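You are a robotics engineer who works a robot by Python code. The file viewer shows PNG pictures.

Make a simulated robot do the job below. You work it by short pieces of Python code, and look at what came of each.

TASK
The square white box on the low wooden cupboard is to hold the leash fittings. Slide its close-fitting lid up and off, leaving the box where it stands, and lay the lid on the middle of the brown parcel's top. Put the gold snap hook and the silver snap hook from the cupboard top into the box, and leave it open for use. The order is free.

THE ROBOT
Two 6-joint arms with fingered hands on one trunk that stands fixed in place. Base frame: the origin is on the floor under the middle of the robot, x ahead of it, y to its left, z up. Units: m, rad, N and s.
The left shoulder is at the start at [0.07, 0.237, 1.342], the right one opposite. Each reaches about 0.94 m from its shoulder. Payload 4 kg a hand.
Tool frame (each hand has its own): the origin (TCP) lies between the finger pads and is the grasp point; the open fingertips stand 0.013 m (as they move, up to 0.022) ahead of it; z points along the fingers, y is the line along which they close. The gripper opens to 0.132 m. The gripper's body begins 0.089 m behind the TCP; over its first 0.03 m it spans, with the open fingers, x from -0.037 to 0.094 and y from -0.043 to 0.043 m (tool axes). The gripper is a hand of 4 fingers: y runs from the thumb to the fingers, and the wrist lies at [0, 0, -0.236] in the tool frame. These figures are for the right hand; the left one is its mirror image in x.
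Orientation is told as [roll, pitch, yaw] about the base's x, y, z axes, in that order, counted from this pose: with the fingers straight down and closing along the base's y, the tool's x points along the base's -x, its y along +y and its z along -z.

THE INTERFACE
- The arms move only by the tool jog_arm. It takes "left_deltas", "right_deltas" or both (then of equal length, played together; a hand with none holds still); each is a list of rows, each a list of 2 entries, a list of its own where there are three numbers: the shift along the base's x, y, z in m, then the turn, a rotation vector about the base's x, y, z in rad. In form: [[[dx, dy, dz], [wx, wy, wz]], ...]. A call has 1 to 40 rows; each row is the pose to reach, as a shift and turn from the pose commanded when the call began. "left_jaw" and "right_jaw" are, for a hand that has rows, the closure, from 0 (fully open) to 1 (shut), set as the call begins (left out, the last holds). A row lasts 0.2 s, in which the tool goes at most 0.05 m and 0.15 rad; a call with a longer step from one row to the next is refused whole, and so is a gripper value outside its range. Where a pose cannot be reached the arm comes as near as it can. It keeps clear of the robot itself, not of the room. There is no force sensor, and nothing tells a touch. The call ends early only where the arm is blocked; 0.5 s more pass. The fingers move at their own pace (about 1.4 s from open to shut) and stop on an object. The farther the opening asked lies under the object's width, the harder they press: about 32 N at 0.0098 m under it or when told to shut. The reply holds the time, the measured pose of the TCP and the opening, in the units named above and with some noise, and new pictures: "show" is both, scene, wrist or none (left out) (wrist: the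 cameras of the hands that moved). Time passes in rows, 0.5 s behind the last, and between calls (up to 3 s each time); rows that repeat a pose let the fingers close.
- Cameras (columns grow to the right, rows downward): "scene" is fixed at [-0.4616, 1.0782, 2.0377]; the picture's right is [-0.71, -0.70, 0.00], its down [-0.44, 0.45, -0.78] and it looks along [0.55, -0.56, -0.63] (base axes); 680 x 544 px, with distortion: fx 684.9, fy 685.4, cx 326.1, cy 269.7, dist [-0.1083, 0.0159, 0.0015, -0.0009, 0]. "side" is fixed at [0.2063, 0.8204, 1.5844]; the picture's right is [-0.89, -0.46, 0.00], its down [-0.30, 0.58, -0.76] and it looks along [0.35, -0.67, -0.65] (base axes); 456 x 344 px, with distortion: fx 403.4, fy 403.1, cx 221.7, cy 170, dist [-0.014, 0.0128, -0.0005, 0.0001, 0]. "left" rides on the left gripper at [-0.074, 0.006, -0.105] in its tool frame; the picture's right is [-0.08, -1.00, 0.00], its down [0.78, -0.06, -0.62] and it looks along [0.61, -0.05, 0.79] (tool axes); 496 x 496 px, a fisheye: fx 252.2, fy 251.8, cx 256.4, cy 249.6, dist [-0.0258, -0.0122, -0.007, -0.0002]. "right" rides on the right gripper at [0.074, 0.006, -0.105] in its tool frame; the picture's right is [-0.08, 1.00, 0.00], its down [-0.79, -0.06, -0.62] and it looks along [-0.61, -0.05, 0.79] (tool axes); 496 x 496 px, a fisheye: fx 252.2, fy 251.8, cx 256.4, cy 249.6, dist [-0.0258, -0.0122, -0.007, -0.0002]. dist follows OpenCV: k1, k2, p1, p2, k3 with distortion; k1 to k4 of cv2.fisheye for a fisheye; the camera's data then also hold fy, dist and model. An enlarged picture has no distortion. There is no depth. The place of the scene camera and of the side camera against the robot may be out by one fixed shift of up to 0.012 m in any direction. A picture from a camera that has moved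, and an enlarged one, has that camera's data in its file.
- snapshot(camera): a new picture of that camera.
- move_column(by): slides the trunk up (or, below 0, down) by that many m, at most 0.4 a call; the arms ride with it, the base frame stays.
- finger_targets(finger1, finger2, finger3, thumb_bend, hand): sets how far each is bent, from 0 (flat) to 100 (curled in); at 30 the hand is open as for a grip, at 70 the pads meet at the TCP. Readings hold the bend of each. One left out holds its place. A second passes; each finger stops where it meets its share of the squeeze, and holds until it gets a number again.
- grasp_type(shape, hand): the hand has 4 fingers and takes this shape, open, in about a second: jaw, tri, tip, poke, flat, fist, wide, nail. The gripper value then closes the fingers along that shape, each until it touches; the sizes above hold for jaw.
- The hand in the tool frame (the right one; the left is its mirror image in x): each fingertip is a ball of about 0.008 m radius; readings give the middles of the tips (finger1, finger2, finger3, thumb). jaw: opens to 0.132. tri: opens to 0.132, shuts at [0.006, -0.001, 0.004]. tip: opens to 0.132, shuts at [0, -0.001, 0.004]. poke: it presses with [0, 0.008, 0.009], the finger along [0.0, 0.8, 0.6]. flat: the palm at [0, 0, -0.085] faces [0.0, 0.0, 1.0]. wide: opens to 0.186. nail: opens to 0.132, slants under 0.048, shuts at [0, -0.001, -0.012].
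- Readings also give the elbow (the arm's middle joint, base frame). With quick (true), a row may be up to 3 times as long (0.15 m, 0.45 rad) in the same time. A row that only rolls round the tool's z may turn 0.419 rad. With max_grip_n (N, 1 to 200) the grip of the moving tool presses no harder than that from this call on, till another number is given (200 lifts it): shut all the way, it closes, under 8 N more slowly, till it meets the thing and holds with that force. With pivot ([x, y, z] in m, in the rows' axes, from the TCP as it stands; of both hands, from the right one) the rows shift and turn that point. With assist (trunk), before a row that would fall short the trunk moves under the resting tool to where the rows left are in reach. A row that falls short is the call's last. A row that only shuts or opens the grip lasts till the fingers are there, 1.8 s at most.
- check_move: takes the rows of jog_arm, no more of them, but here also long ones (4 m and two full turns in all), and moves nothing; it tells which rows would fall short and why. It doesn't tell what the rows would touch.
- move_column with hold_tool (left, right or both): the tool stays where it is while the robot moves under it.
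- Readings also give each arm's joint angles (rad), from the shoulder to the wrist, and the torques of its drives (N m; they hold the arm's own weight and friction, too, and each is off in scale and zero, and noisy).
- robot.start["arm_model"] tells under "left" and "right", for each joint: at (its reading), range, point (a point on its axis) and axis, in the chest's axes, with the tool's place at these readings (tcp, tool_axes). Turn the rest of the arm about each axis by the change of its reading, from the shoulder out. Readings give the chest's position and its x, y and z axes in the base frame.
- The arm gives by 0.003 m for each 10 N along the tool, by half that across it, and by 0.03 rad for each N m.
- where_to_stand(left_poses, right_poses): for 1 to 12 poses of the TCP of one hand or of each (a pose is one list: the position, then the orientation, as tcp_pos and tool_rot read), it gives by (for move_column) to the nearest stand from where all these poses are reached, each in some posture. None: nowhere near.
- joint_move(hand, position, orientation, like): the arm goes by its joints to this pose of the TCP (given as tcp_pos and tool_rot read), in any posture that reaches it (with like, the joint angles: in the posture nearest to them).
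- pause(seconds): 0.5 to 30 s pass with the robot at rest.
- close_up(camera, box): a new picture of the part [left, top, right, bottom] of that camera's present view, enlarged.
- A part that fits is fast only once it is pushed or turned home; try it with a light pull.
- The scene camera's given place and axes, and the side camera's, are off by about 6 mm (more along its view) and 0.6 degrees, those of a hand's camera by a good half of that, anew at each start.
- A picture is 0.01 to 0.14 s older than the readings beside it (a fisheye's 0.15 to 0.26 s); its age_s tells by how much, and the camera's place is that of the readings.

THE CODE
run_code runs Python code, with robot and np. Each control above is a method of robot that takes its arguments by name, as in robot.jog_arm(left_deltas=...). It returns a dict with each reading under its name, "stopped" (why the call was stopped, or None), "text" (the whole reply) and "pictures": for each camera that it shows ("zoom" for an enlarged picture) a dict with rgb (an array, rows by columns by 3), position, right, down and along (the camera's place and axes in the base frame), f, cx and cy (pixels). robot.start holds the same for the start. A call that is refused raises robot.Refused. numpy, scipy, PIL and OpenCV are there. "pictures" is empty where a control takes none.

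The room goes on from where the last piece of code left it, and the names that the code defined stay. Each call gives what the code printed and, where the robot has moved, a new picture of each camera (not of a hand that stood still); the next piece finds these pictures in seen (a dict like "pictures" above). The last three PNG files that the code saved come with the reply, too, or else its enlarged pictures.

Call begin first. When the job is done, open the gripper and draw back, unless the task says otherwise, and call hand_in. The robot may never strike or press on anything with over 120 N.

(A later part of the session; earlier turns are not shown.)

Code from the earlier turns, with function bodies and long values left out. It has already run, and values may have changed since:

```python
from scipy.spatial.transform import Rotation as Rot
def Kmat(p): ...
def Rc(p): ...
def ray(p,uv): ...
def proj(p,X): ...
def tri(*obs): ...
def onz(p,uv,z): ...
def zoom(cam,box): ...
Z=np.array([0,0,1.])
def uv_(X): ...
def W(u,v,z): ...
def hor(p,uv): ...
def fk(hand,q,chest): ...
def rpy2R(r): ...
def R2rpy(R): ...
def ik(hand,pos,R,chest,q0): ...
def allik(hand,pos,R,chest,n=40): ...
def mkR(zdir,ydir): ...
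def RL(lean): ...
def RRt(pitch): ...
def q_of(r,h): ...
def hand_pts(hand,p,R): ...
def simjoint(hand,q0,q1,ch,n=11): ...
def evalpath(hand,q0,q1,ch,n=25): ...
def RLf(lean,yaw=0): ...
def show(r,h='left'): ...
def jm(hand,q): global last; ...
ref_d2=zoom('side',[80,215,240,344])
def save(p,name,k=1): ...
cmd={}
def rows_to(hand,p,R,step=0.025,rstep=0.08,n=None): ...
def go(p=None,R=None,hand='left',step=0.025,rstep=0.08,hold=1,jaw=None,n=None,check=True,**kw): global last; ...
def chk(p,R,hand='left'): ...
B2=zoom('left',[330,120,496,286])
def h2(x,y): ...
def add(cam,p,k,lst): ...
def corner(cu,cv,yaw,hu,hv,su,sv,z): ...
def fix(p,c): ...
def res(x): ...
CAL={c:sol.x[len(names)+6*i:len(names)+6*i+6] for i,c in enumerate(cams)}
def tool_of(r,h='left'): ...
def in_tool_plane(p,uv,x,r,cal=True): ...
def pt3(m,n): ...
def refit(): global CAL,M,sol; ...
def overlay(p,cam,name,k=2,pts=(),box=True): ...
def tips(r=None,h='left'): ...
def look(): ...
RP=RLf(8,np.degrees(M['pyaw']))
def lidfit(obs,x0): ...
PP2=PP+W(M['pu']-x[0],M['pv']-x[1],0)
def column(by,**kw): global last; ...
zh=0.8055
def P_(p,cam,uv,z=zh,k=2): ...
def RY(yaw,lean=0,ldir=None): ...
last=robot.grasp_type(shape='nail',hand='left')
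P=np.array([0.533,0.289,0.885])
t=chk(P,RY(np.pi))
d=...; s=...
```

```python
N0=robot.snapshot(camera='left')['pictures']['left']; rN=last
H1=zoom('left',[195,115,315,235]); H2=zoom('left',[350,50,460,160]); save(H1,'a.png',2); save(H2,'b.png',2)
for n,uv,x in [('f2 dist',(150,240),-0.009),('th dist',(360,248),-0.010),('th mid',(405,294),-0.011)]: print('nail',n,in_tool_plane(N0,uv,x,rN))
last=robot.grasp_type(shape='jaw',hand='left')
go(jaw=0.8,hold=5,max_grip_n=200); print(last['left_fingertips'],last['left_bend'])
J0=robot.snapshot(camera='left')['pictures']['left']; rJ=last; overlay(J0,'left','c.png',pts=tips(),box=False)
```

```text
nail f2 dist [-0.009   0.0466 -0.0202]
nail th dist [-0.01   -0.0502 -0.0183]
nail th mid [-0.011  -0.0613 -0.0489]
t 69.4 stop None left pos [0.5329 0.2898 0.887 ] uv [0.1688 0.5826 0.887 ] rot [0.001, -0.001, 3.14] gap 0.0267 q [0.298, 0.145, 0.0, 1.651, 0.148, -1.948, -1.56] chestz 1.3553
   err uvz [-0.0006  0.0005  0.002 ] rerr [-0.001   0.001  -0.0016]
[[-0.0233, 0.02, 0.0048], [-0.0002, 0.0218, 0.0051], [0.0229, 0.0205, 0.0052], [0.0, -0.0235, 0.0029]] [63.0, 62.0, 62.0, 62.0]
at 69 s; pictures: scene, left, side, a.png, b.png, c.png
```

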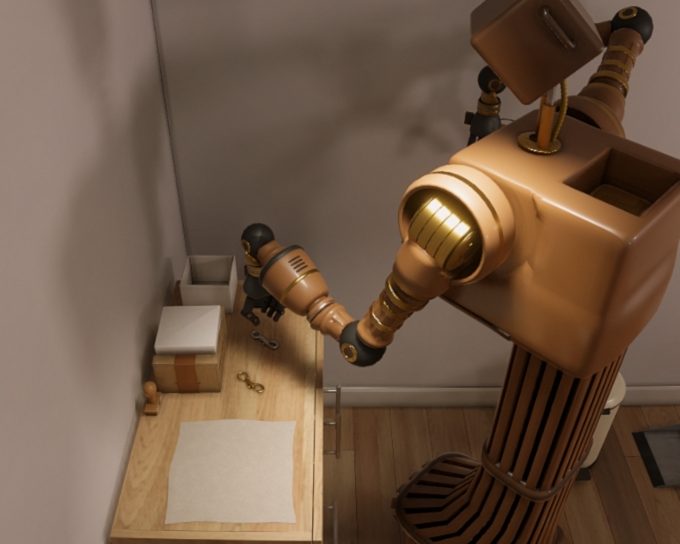

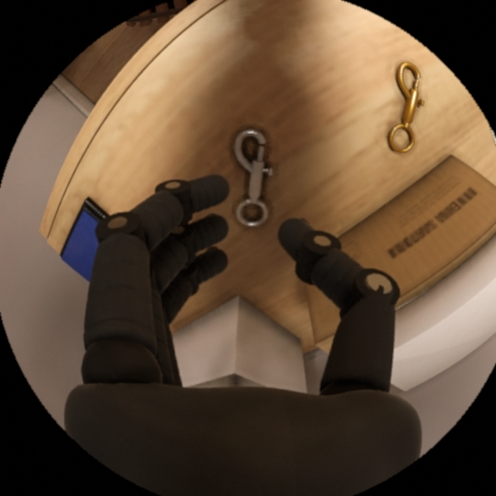

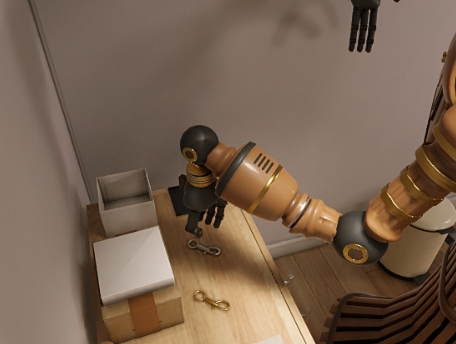

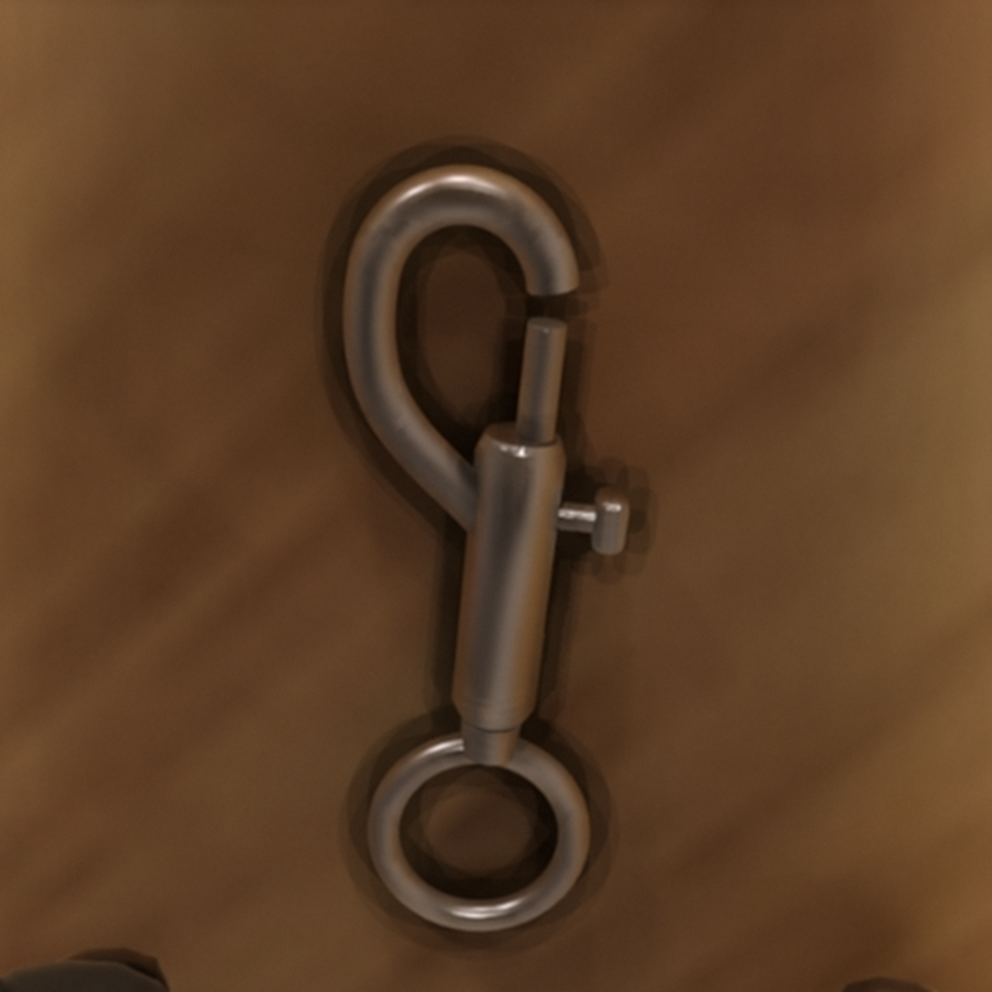

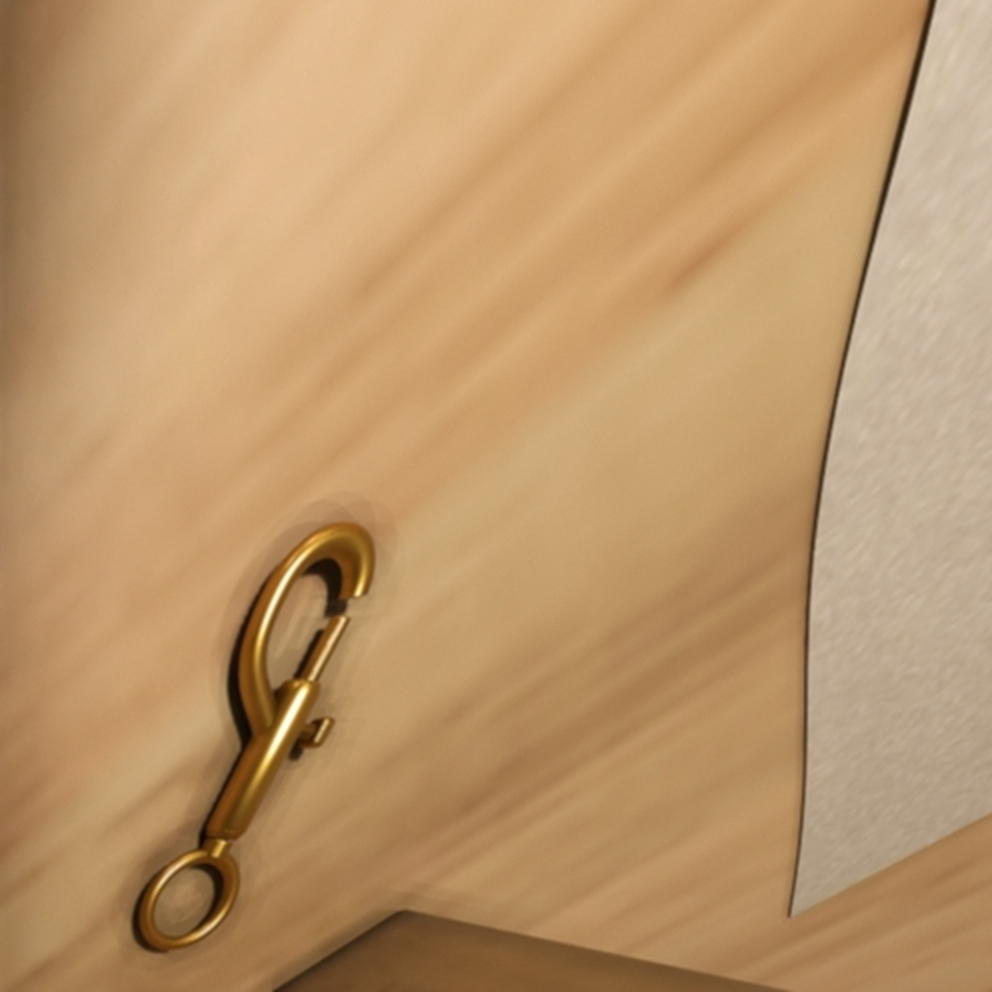

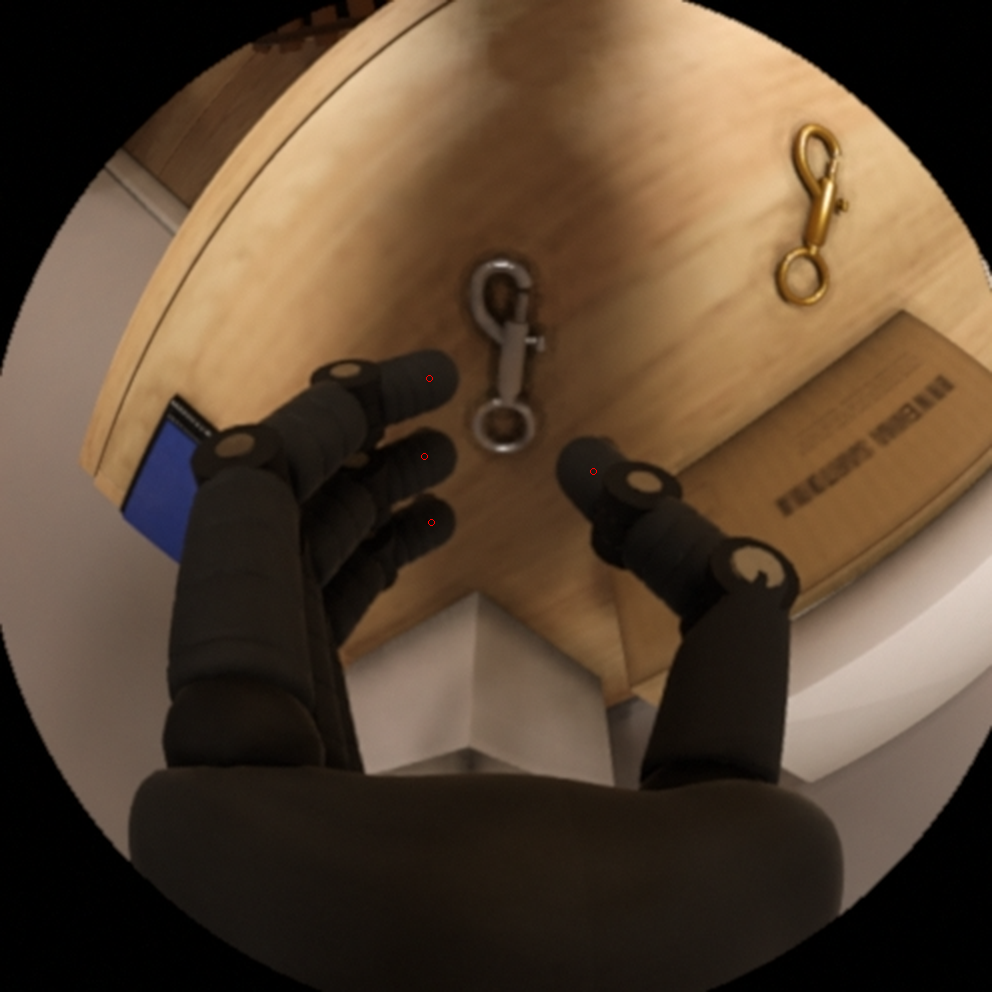

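```python
for n,uv,x in [('f1 dist',(346,371),-0.032),('f1 mid',(237,444),-0.033),('f1 mid outer',(190,465),-0.030),('th dist',(645,481),-0.010),('th mid',(757,568),-0.011),('th mid outer',(800,585),-0.009)]: print('jaw',n,in_tool_plane(J0,h2(*uv),x,rJ))
add('left',H1,2,[(('sr',),(480,831))]); add('left',H2,2,[(('gr',),(189,899))])
t,R=tool_of(rJ); ft=np.array(rJ['left_fingertips'])
add('left',J0,2,[(('fixed',t+R@ft[0]),(429,378)),(('fixed',t+R@ft[1]),(430,454)),(('fixed',t+R@ft[2]),(432,520)),(('fixed',t+R@ft[3]),(585,466))])
refit()
for n,uv in [('ring',(480,831)),('ring far',(482,930)),('ring L',(368,831)),('ring R',(590,831)),('b0',(495,715)),('b1',(521,435)),('bL',(462,600)),('bR',(549,600)),('end',(465,163)),('loop L',(344,310)),('loop R',(578,285)),('knob',(628,520)),('join',(470,528))]:
    print(n,P_(H1,'left',uv,0.8055))
for n,uv in [('outer ++',(70,127)),('inner ++',(83,141)),('outer +-',(471,130)),('inner +-',(457,143)),('outer -+',(4,380)),('outer --',(428,388)),('inner --',(418,378))]:
    print(n,uv_(P_(s,'scene',uv,0.8985)))
```

```text
jaw f1 dist [-0.032   0.0355 -0.0116]
jaw f1 mid [-0.033   0.046  -0.0429]
jaw f1 mid outer [-0.03    0.0559 -0.0452]
jaw th dist [-0.01   -0.0319 -0.0143]
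jaw th mid [-0.011  -0.05   -0.0431]
jaw th mid outer [-0.009  -0.0609 -0.0461]
{'bu': 0.3414, 'bv': 0.7425, 'byaw': 0.0054, 'lhu': 0.069, 'lhv': 0.069, 'ltz': 0.9014, 'llz': 0.8742, 'bh': 0.0646, 'tz': 0.8017, 'pu': 0.092, 'pv': 0.7517, 'pyaw': 0.0412, 'phu': 0.0981, 'phv': 0.0742, 'ptz': 0.8974, 'gu': 0.0466, 'gv': 0.6278, 'gz': 0.8038, 'su': 0.1917, 'sv': 0.6056, 'sz': 0.8046}
[ 0.003   0.0025 -0.0014  0.0018 -0.0016  0.003 ] rms mm 0.5960668190783344
ring [0.5654 0.2907 0.8055]
ring far [0.5794 0.2919 0.8055]
ring L [0.5664 0.2774 0.8055]
ring R [0.5645 0.3039 0.8055]
b0 [0.5502 0.2915 0.8055]
b1 [0.5185 0.2921 0.8055]
bL [0.5368 0.287  0.8055]
bR [0.5361 0.2966 0.8055]
end [0.4935 0.2849 0.8055]
loop L [0.5075 0.2736 0.8055]
loop R [0.5036 0.2967 0.8055]
knob [0.5266 0.3042 0.8055]
join [0.5287 0.2874 0.8055]
outer ++ [0.4027 0.8082 0.8985]
inner ++ [0.3952 0.8028 0.8985]
outer +- [0.4035 0.6772 0.8985]
inner +- [0.3964 0.681  0.8985]
outer -+ [0.2727 0.8075 0.8985]
outer -- [0.2711 0.6762 0.8985]
inner -- [0.2759 0.6798 0.8985]
at 69 s; pictures: none, as the robot has not moved
```

```python
go(hold=0,max_grip_n=6)
def ft_(**kw):
    global last
    last=robot.finger_targets(hand='left',**kw); print(last['stopped'],'gap',last['left_finger_gap'],last['left_shape'],last['left_bend'],last['left_fingertips']); return last
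ft_(finger1=100,finger3=100,finger2=62,thumb_bend=62)
robot.pause(seconds=1.0); last=robot.pause(seconds=0.5); print(last['left_bend'],last['left_fingertips'])
J1=robot.snapshot(camera='left')['pictures']['left']; rJ1=last; overlay(J1,'left','c.png',pts=tips(),box=False)
s2=zoom('scene',[215,265,305,355]); overlay(s2,'scene','a.png',pts=tips(),box=False)
```

```text
t 69.7 stop None left pos [0.5329 0.2898 0.887 ] uv [0.1688 0.5826 0.887 ] rot [0.001, -0.001, 3.14] gap 0.0267 q [0.298, 0.145, 0.0, 1.651, 0.148, -1.948, -1.56] chestz 1.3553
   err uvz [-0.0006  0.0005  0.002 ] rerr [-0.001   0.001  -0.0016]
None gap 0.0237 fingers [72.0, 62.0, 71.0, 62.0] [[-0.0236, 0.0078, 0.0007], [-0.0002, 0.0218, 0.0051], [0.0233, 0.0084, 0.0003], [0.0, -0.0235, 0.0029]]
[81.0, 62.0, 81.0, 62.0] [[-0.0232, -0.0094, -0.0121], [-0.0002, 0.0218, 0.0051], [0.0227, -0.0088, -0.0111], [0.0, -0.0235, 0.0029]]
at 72 s; pictures: scene, left, side, c.png, a.png
```

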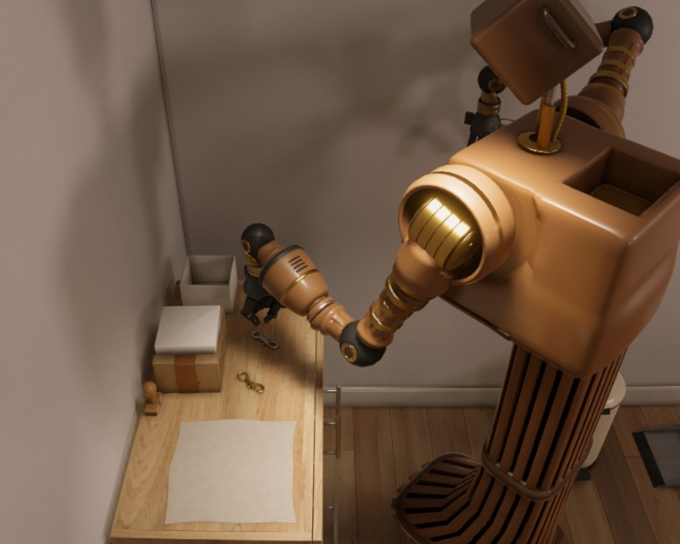

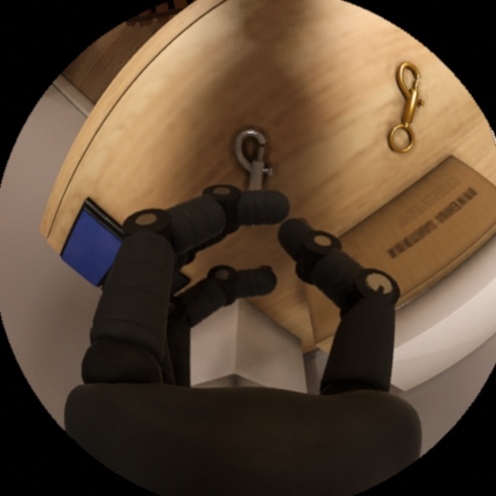

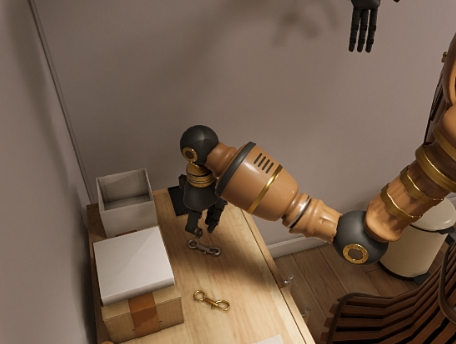

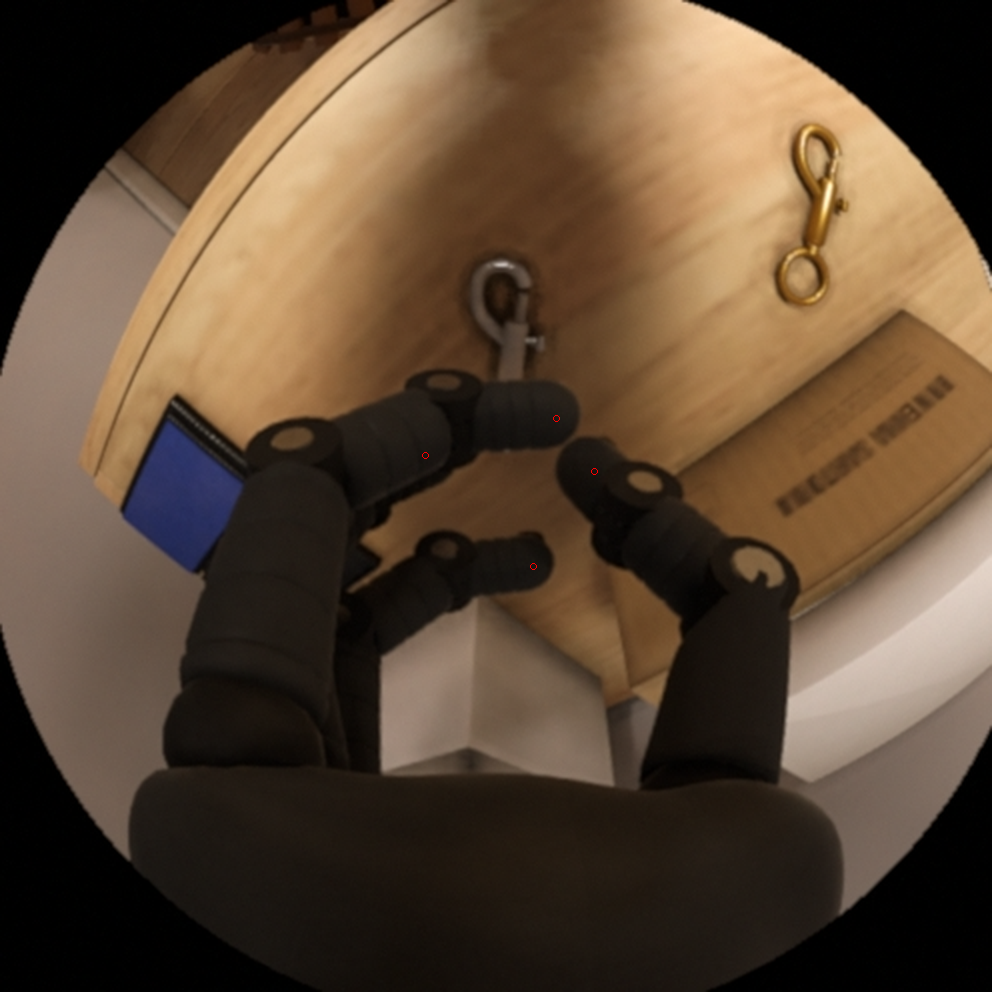

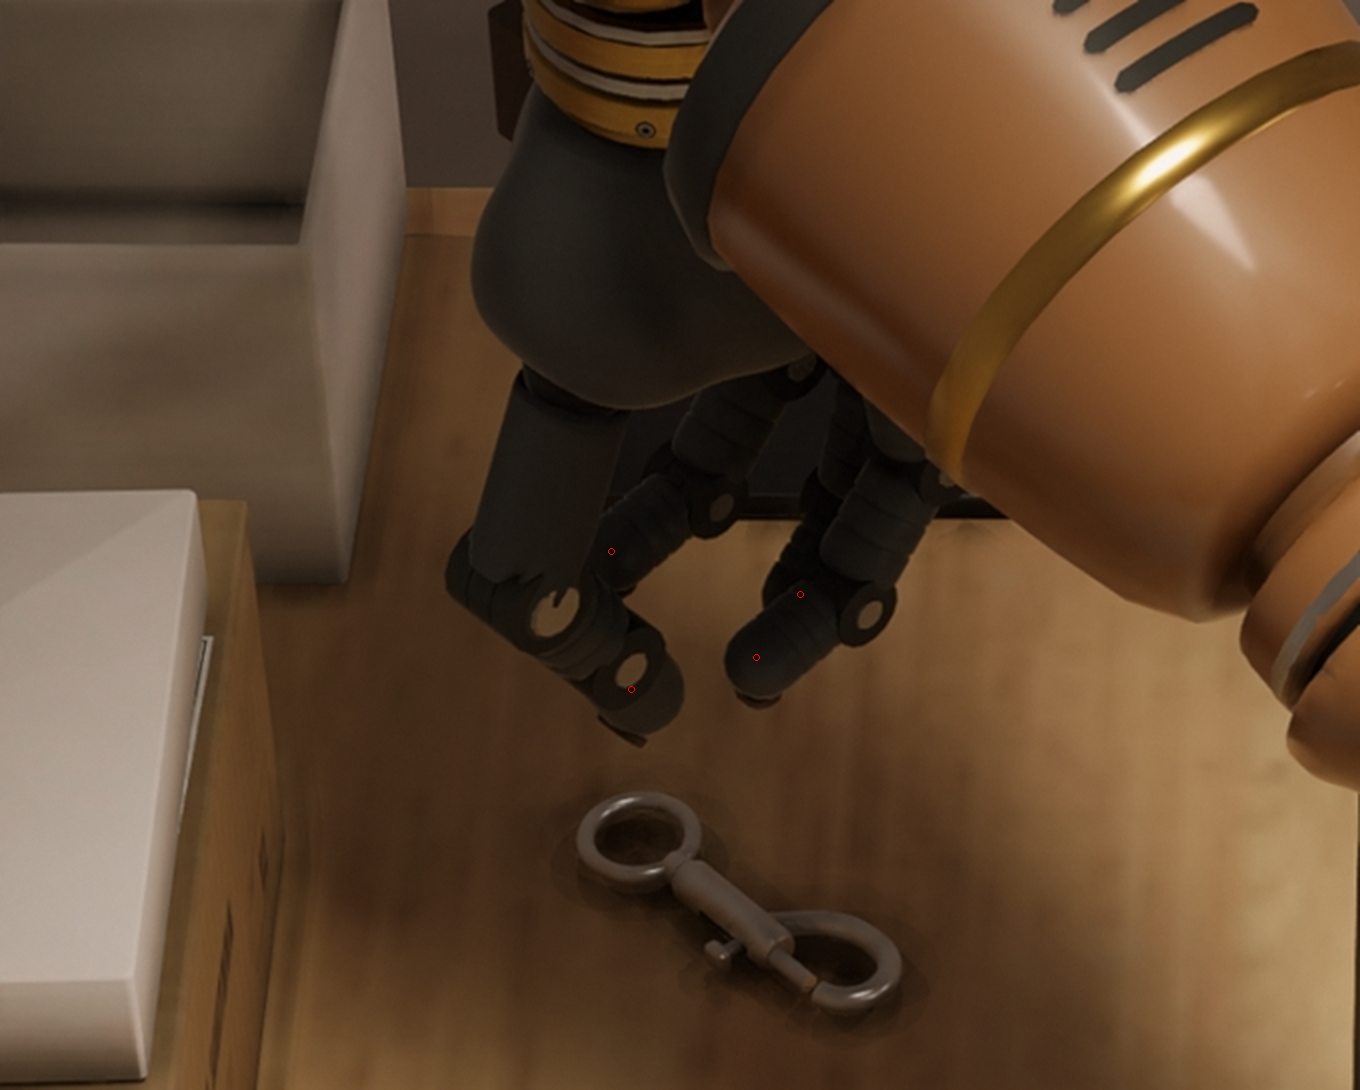

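```python
last=robot.pause(seconds=4); print(last['left_bend'],last['left_fingertips'])
for b in [66,68,70]:
    ft_(finger2=b,thumb_bend=b); last=robot.pause(seconds=0.5); print('   ',last['left_bend'],last['left_fingertips'])
ft_(finger2=62,thumb_bend=62); last=robot.pause(seconds=1.0); print('   ',last['left_bend'],last['left_fingertips'])
J1=robot.snapshot(camera='left')['pictures']['left']; rJ1=last; overlay(J1,'left','c.png',pts=tips(),box=False)
```

```text
[97.0, 62.0, 97.0, 39.0] [[-0.0239, -0.0231, -0.0378], [-0.0002, 0.0218, 0.0051], [0.0232, -0.0218, -0.0383], [0.0004, -0.0222, 0.0005]]
None gap 0.0325 fingers [99.0, 66.0, 99.0, 67.0] [[-0.0225, -0.0218, -0.0425], [0.0003, 0.0147, 0.0053], [0.023, -0.0212, -0.0417], [0.0002, -0.0119, -0.0014]]
    [100.0, 66.0, 100.0, 67.0] [[-0.0229, -0.0221, -0.0441], [0.0003, 0.0147, 0.0053], [0.0234, -0.0221, -0.0444], [-0.0006, -0.0106, -0.0029]]
None gap 0.0328 fingers [100.0, 68.0, 100.0, 69.0] [[-0.0229, -0.0221, -0.0441], [-0.0002, 0.0108, 0.0042], [0.0234, -0.0221, -0.0444], [0.0008, -0.0045, -0.0059]]
    [100.0, 68.0, 100.0, 69.0] [[-0.0229, -0.0221, -0.0441], [-0.0002, 0.0108, 0.0042], [0.0234, -0.0221, -0.0444], [0.0008, -0.0045, -0.0059]]
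None gap 0.0333 fingers [100.0, 68.0, 100.0, 70.0] [[-0.0229, -0.0221, -0.0441], [0.0009, 0.0101, 0.0052], [0.0234, -0.0221, -0.0444], [0.0008, -0.0023, -0.0067]]
    [100.0, 68.0, 100.0, 70.0] [[-0.0229, -0.0221, -0.0441], [0.0009, 0.0101, 0.0052], [0.0234, -0.0221, -0.0444], [0.0008, -0.0023, -0.0067]]
None gap 0.0304 fingers [100.0, 65.0, 100.0, 65.0] [[-0.0229, -0.0221, -0.0441], [0.0004, 0.0154, 0.0049], [0.0234, -0.0221, -0.0444], [0.0001, -0.0093, -0.0071]]
    [100.0, 62.0, 100.0, 63.0] [[-0.0229, -0.0221, -0.0441], [0.0002, 0.0197, 0.0062], [0.0234, -0.0221, -0.0444], [0.0004, -0.0118, -0.0074]]
at 83 s; pictures: scene, left, side, c.png
```

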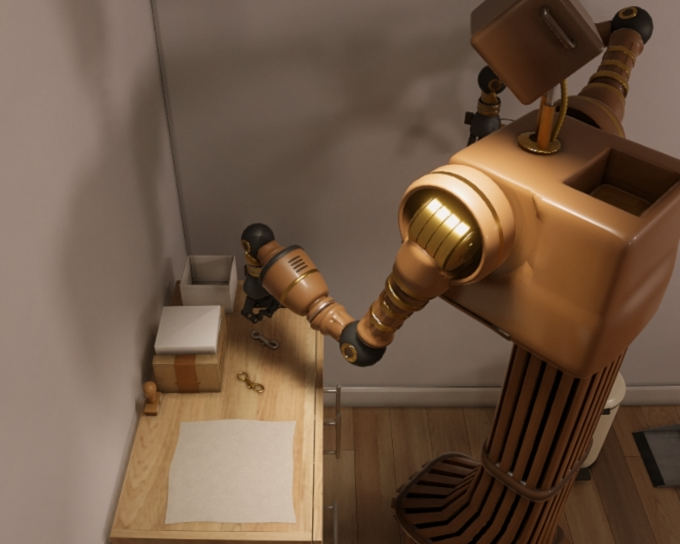

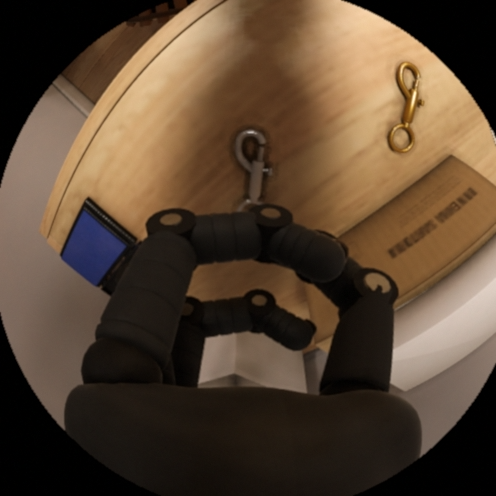

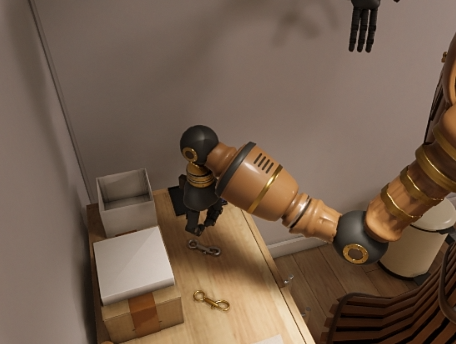

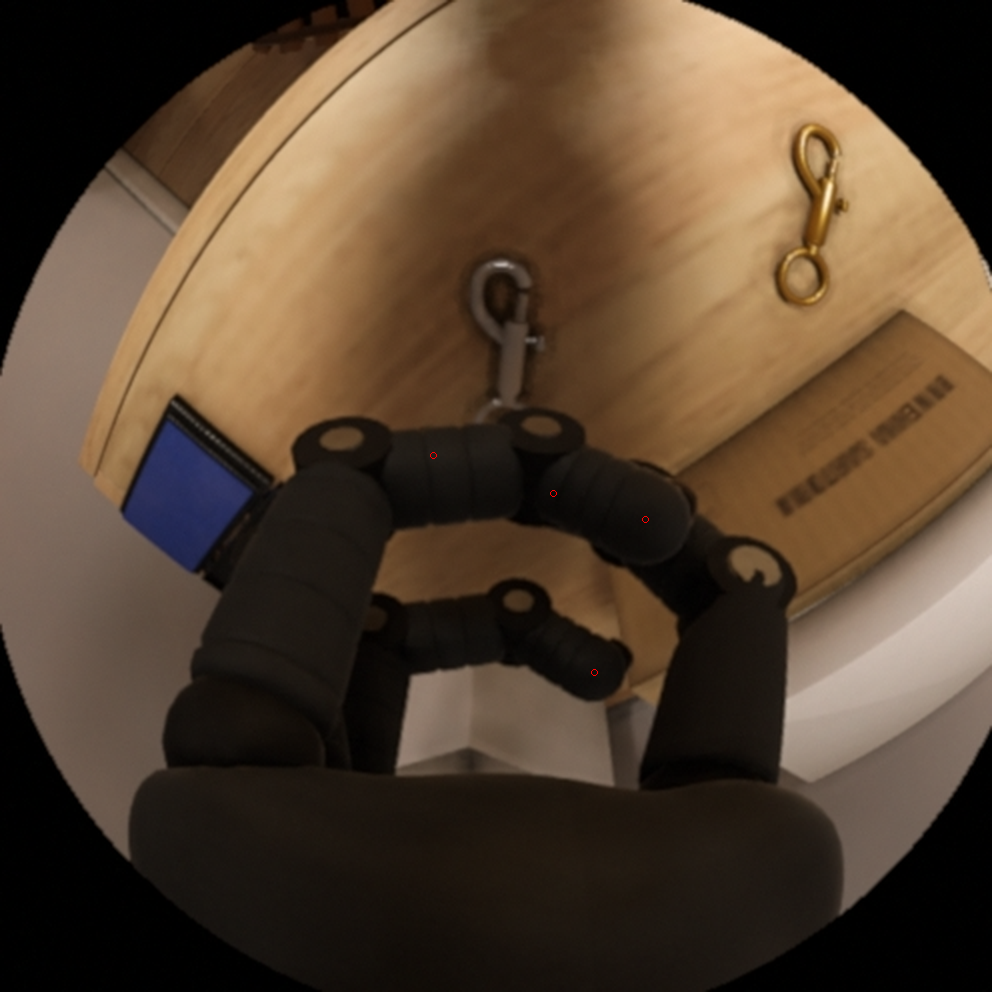

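```python
go(hold=0,max_grip_n=30)
last=robot.grasp_type(shape='jaw',hand='left'); last=robot.pause(seconds=1.0); print(last['left_bend'],last['left_fingertips'])
RS=RY(np.pi-0.02); PS=np.array([0.539,0.2865,0.83])
go(np.array([0.539,0.2865,0.87]),RS,jaw=0.66,hold=6); print(last['left_bend'],last['left_fingertips'])
go(PS,RS,step=0.008,hold=3); print(tips(),last['left_joint torques'])
K=robot.snapshot(camera='left')['pictures']['left']; tp=tips(); tp0=tp.copy(); tp0[:,2]=0.8097
Kz=zoom('left',[165,130,345,310]); overlay(Kz,'left','a.png',pts=list(tp0),box=False)
```

```text
t 83.8 stop None left pos [0.5329 0.2898 0.887 ] uv [0.1688 0.5826 0.887 ] rot [0.001, -0.001, 3.14] gap 0.0316 q [0.298, 0.145, 0.0, 1.651, 0.148, -1.948, -1.56] chestz 1.3553
   err uvz [-0.0006  0.0005  0.002 ] rerr [-0.001   0.001  -0.0016]
[30.0, 30.0, 30.0, 29.0] [[-0.0222, 0.0749, 0.0054], [0.0007, 0.0738, 0.0047], [0.023, 0.0732, 0.0044], [-0.0004, -0.0764, 0.0039]]
t 87.6 stop None left pos [0.5399 0.2861 0.8705] uv [0.1764 0.585  0.8705] rot [0.001, -0.001, 3.123] gap 0.048 q [0.302, 0.129, 0.0, 1.599, 0.131, -1.901, -1.587] chestz 1.3553
   err uvz [0.0009 0.0004 0.0005] rerr [-0.001   0.001   0.0014]
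[58.0, 57.0, 57.0, 53.0] [[-0.0228, 0.0284, 0.0049], [-0.0001, 0.0293, 0.0048], [0.0229, 0.0284, 0.0051], [0.0001, -0.0362, 0.003]]
t 89.5 stop None left pos [0.5381 0.2869 0.8311] uv [0.1746 0.5843 0.8311] rot [0.001, -0.001, 3.123] gap 0.0448 q [0.279, 0.12, 0.0, 1.513, 0.119, -1.792, -1.597] chestz 1.3553
   err uvz [-0.0009 -0.0004  0.0011] rerr [-0.001   0.001   0.0014]
[[0.5145 0.2574 0.826 ]
 [0.538  0.2565 0.8251]
 [0.5608 0.257  0.8259]
 [0.538  0.3186 0.828 ]] [17.06, 3.09, -0.4, 8.24, -0.11, 0.0, 0.08]
at 90 s; pictures: scene, left, side, a.png
```

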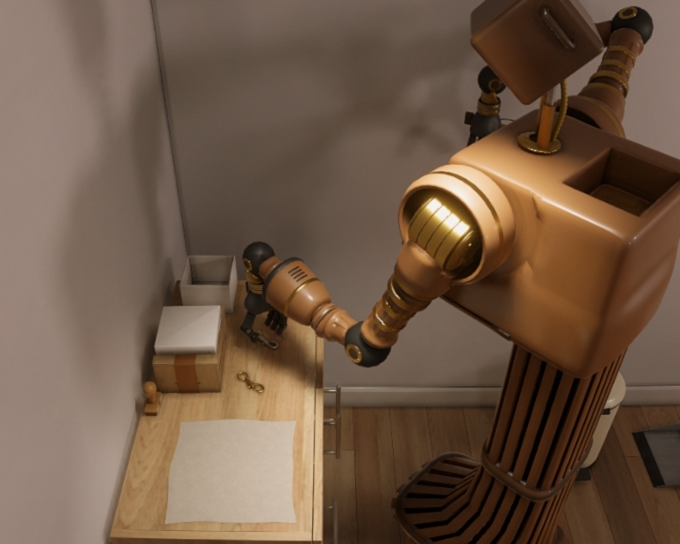

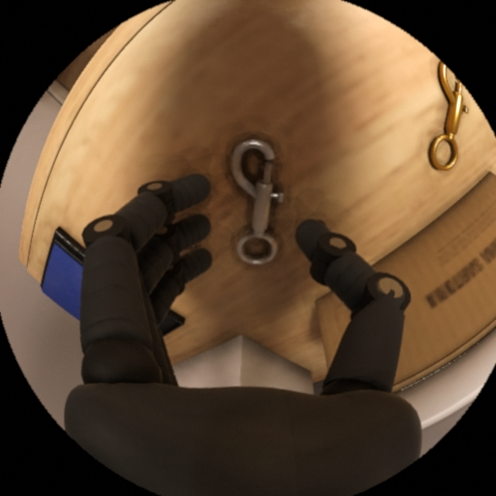

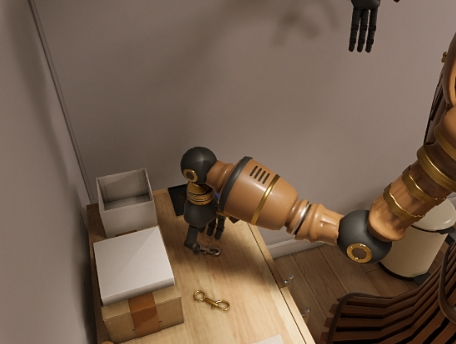

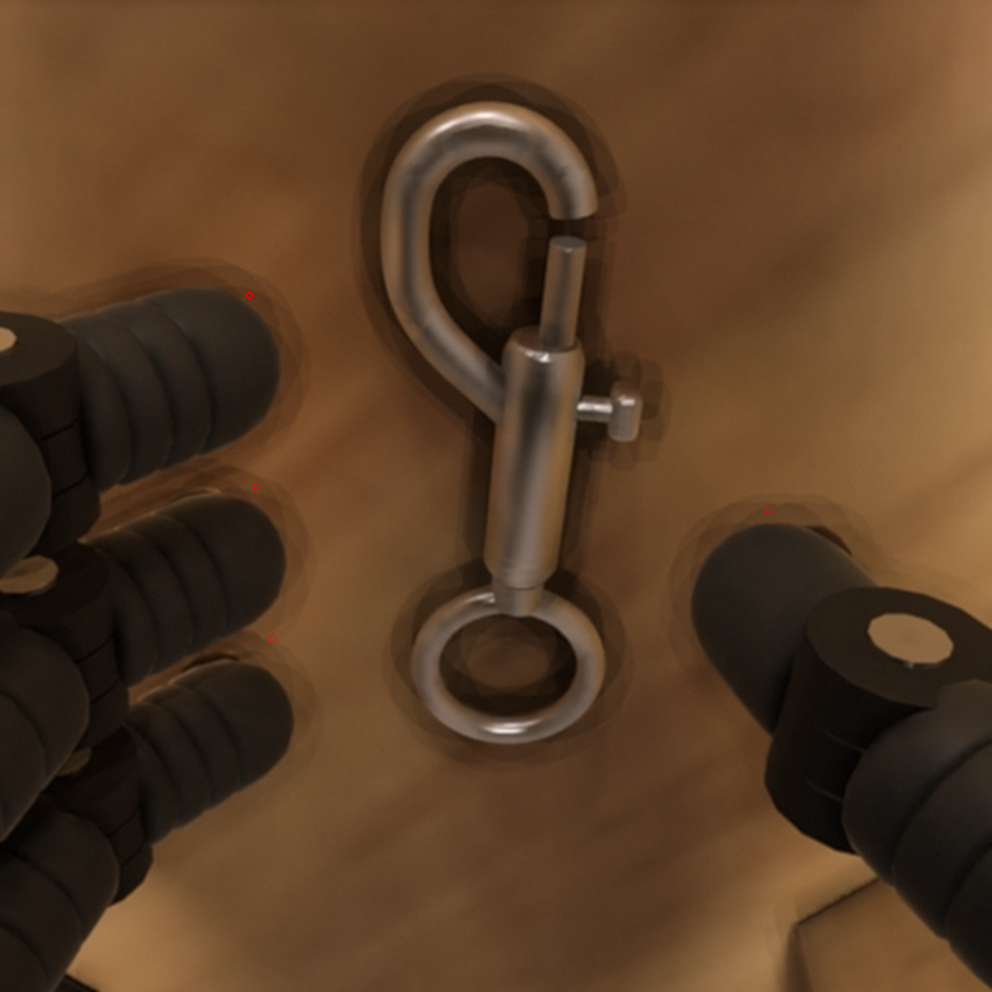

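```python
def probe(P,R,zs):
    for z in zs:
        P=P.copy(); P[2]=z; go(P,R,step=0.003,hold=1)
        print('      z',z,'meas',last['left_tcp_pos'][2],'tq',last['left_joint torques'],'tipz',tips()[:,2])
        if last['left_tcp_pos'][2]-z>0.0022: break
    return P
PS=probe(PS,RS,[0.821,0.819,0.817,0.8155,0.814,0.8125])
s2=zoom('scene',[225,295,295,365]); overlay(s2,'scene','a.png',pts=tips(),box=False)
Kz=zoom('left',[165,130,345,310]); overlay(Kz,'left','b.png',pts=tips(),box=False)
```

```text
t 91.0 stop None left pos [0.5405 0.2866 0.8225] uv [0.1765 0.5858 0.8225] rot [0.001, -0.001, 3.123] gap 0.0448 q [0.278, 0.119, 0.0, 1.489, 0.117, -1.768, -1.6] chestz 1.3553
   err uvz [0.001  0.0011 0.0015] rerr [-0.001   0.001   0.0014]
      z 0.821 meas 0.8225 tq [17.23, 3.05, -0.12, 7.95, -0.24, -0.06, 0.07] tipz [0.8174 0.8165 0.8173 0.8194]
t 91.6 stop None left pos [0.5389 0.2863 0.8196] uv [0.1756 0.5844 0.8196] rot [0.001, -0.001, 3.123] gap 0.0448 q [0.279, 0.119, 0.0, 1.484, 0.117, -1.763, -1.6] chestz 1.3553
   err uvz [ 0.0001 -0.0002  0.0006] rerr [-0.001   0.001   0.0014]
      z 0.819 meas 0.8196 tq [17.62, 2.48, -0.05, 7.8, -0.2, 0.05, 0.01] tipz [0.8145 0.8136 0.8144 0.8165]
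t 92.1 stop None left pos [0.5392 0.2853 0.817 ] uv [0.1765 0.5839 0.817 ] rot [0.001, -0.001, 3.123] gap 0.0448 q [0.278, 0.115, 0.0, 1.478, 0.113, -1.756, -1.6] chestz 1.3553
   err uvz [ 0.001  -0.0007  0.    ] rerr [-0.001   0.001   0.0014]
      z 0.817 meas 0.817 tq [16.43, 2.91, -0.06, 8.1, -0.19, 0.06, 0.02] tipz [0.8119 0.811  0.8118 0.8139]
t 92.6 stop None left pos [0.5399 0.2861 0.8163] uv [0.1764 0.585  0.8163] rot [0.001, -0.001, 3.123] gap 0.0448 q [0.278, 0.115, 0.0, 1.475, 0.113, -1.752, -1.6] chestz 1.3553
   err uvz [0.0009 0.0004 0.0008] rerr [-0.001   0.001   0.0014]
      z 0.8155 meas 0.8163 tq [17.21, 2.67, -0.05, 7.95, -0.18, 0.01, 0.04] tipz [0.8112 0.8103 0.8111 0.8132]
t 93.1 stop None left pos [0.54   0.2858 0.8163] uv [0.1767 0.5849 0.8163] rot [0.001, -0.001, 3.123] gap 0.0448 q [0.276, 0.117, 0.0, 1.473, 0.115, -1.749, -1.602] chestz 1.3553
   err uvz [0.0012 0.0002 0.0023] rerr [-0.001   0.001   0.0014]
      z 0.814 meas 0.8163 tq [16.34, 3.26, 0.0, 7.86, -0.13, 0.05, 0.05] tipz [0.8112 0.8103 0.8111 0.8132]
at 93 s; pictures: scene, left, side, a.png, b.png
```

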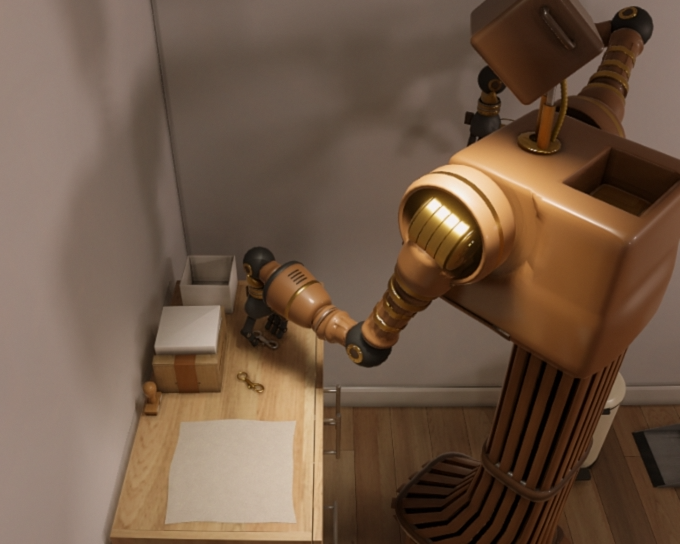

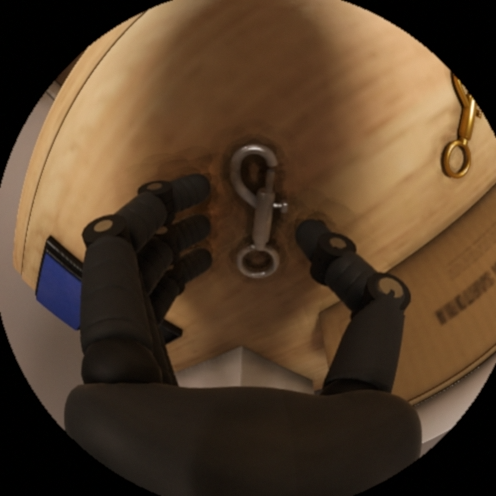

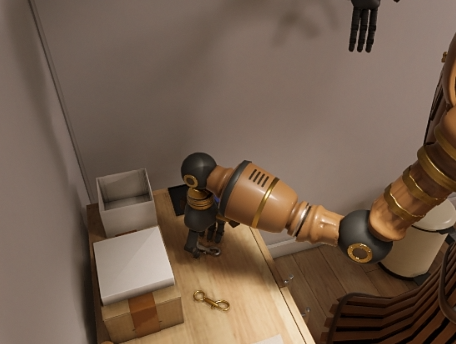

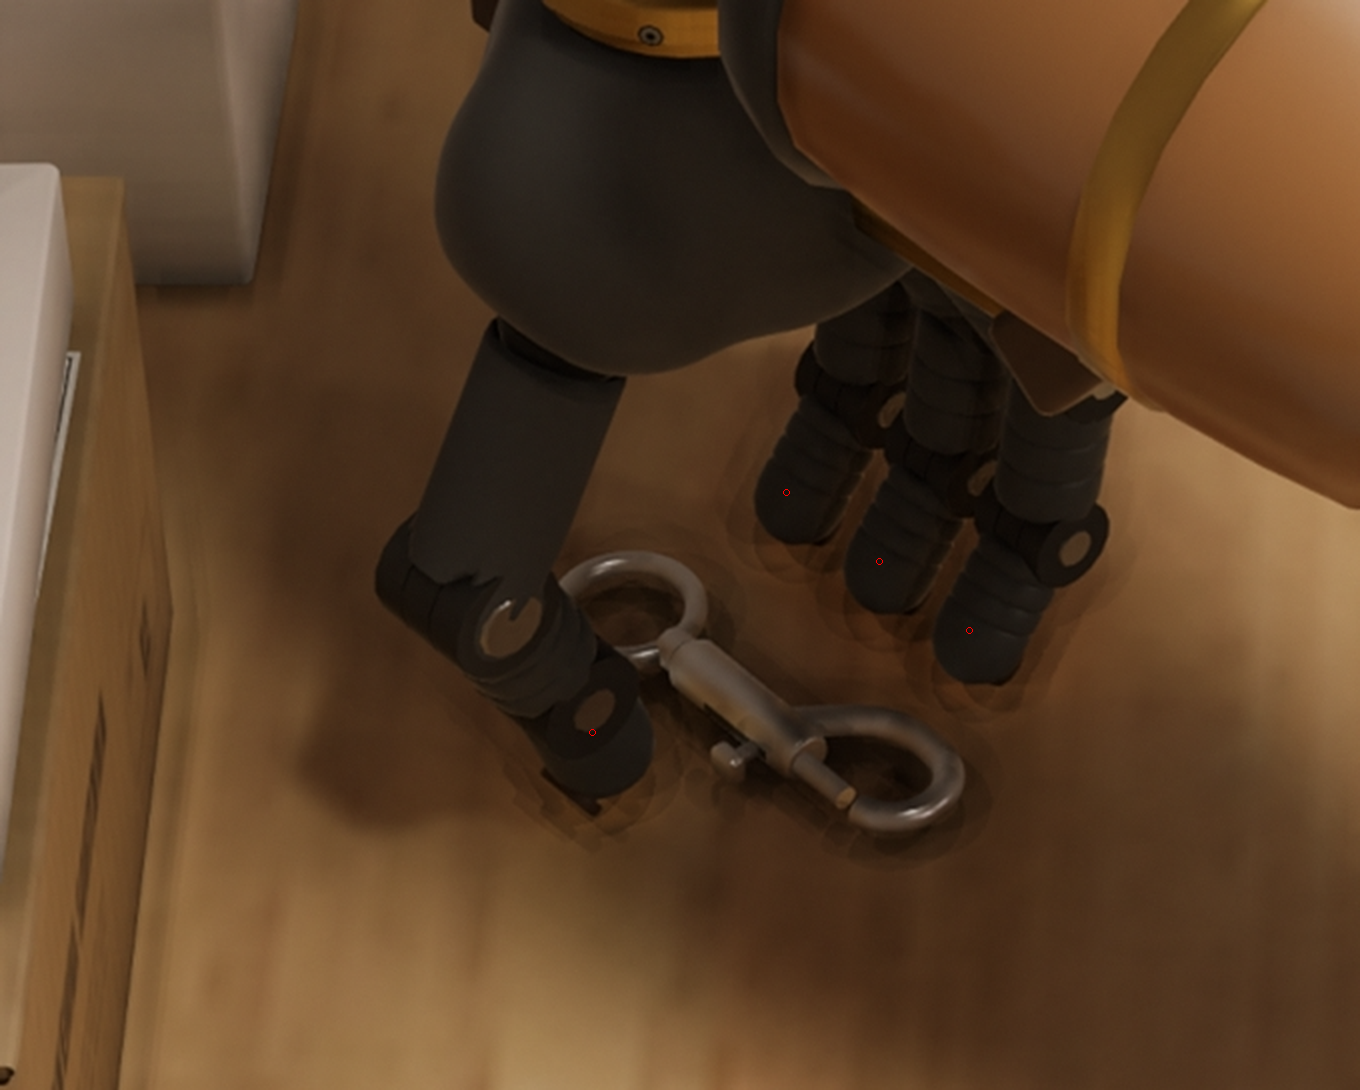

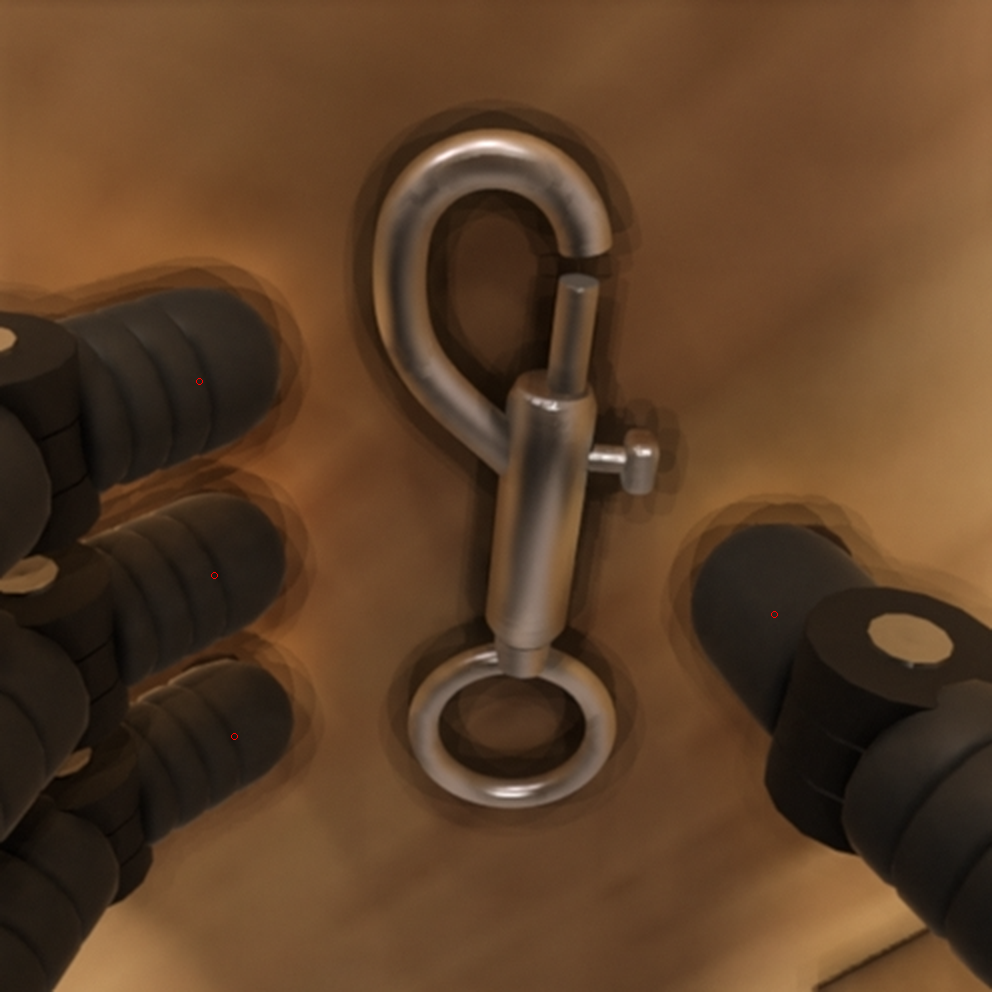

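```python
PS[2]=0.8128; go(PS,RS,hold=2); print(last['left_joint torques'],last['left_fingertips'],last['left_bend'])
PS[2]=0.8142; go(PS,RS,hold=2); print(last['left_joint torques'],last['left_fingertips'],last['left_bend'])
go(jaw=1,hold=12,max_grip_n=6); print(last['left_joint torques'],last['left_fingertips'],last['left_bend'])
def closelook(box=[225,295,295,365]):
    s2=zoom('scene',box); save(s2,'a.png',1)
    Kz=zoom('left',[165,130,345,310]); save(Kz,'b.png',2); return s2,Kz
closelook()
```

```text
t 93.8 stop None left pos [0.5401 0.2855 0.8159] uv [0.177  0.5847 0.8159] rot [0.003, 0.001, 3.123] gap 0.0448 q [0.276, 0.117, 0.0, 1.47, 0.117, -1.745, -1.602] chestz 1.3553
   err uvz [0.0015 0.0001 0.0031] rerr [-0.003  -0.0009  0.0014]
[15.3, 3.43, -0.12, 7.92, -0.09, 0.07, 0.07] [[-0.023, 0.0299, 0.0052], [0.0005, 0.0303, 0.0052], [0.0233, 0.0295, 0.0052], [-0.0007, -0.0317, 0.0031]] [57.0, 57.0, 57.0, 56.0]
t 94.5 stop None left pos [0.5402 0.2857 0.8158] uv [0.1769 0.5849 0.8158] rot [0.003, -0.001, 3.123] gap 0.045 q [0.276, 0.117, 0.0, 1.47, 0.115, -1.747, -1.602] chestz 1.3553
   err uvz [0.0014 0.0003 0.0016] rerr [-0.003   0.0011  0.0014]
[16.52, 1.99, -0.06, 7.38, -0.15, 0.08, 0.03] [[-0.023, 0.0299, 0.0052], [0.0005, 0.0303, 0.0052], [0.0233, 0.0295, 0.0052], [-0.0007, -0.0317, 0.0031]] [57.0, 56.0, 56.0, 56.0]
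t 97.9 stop None left pos [0.5398 0.2858 0.8163] uv [0.1765 0.5847 0.8163] rot [0.003, -0.001, 3.123] gap 0.011 q [0.276, 0.117, 0.0, 1.473, 0.115, -1.747, -1.602] chestz 1.3553
   err uvz [0.0011 0.0001 0.0021] rerr [-0.003   0.0011  0.0014]
[16.64, 3.29, -0.08, 7.75, -0.17, 0.01, 0.01] [[-0.0236, 0.0119, 0.0049], [0.0005, 0.0071, 0.0048], [0.0221, 0.0119, 0.0042], [0.0004, -0.016, 0.0037]] [68.0, 70.0, 68.0, 65.0]
at 98 s; pictures: scene, left, side, a.png, b.png
```

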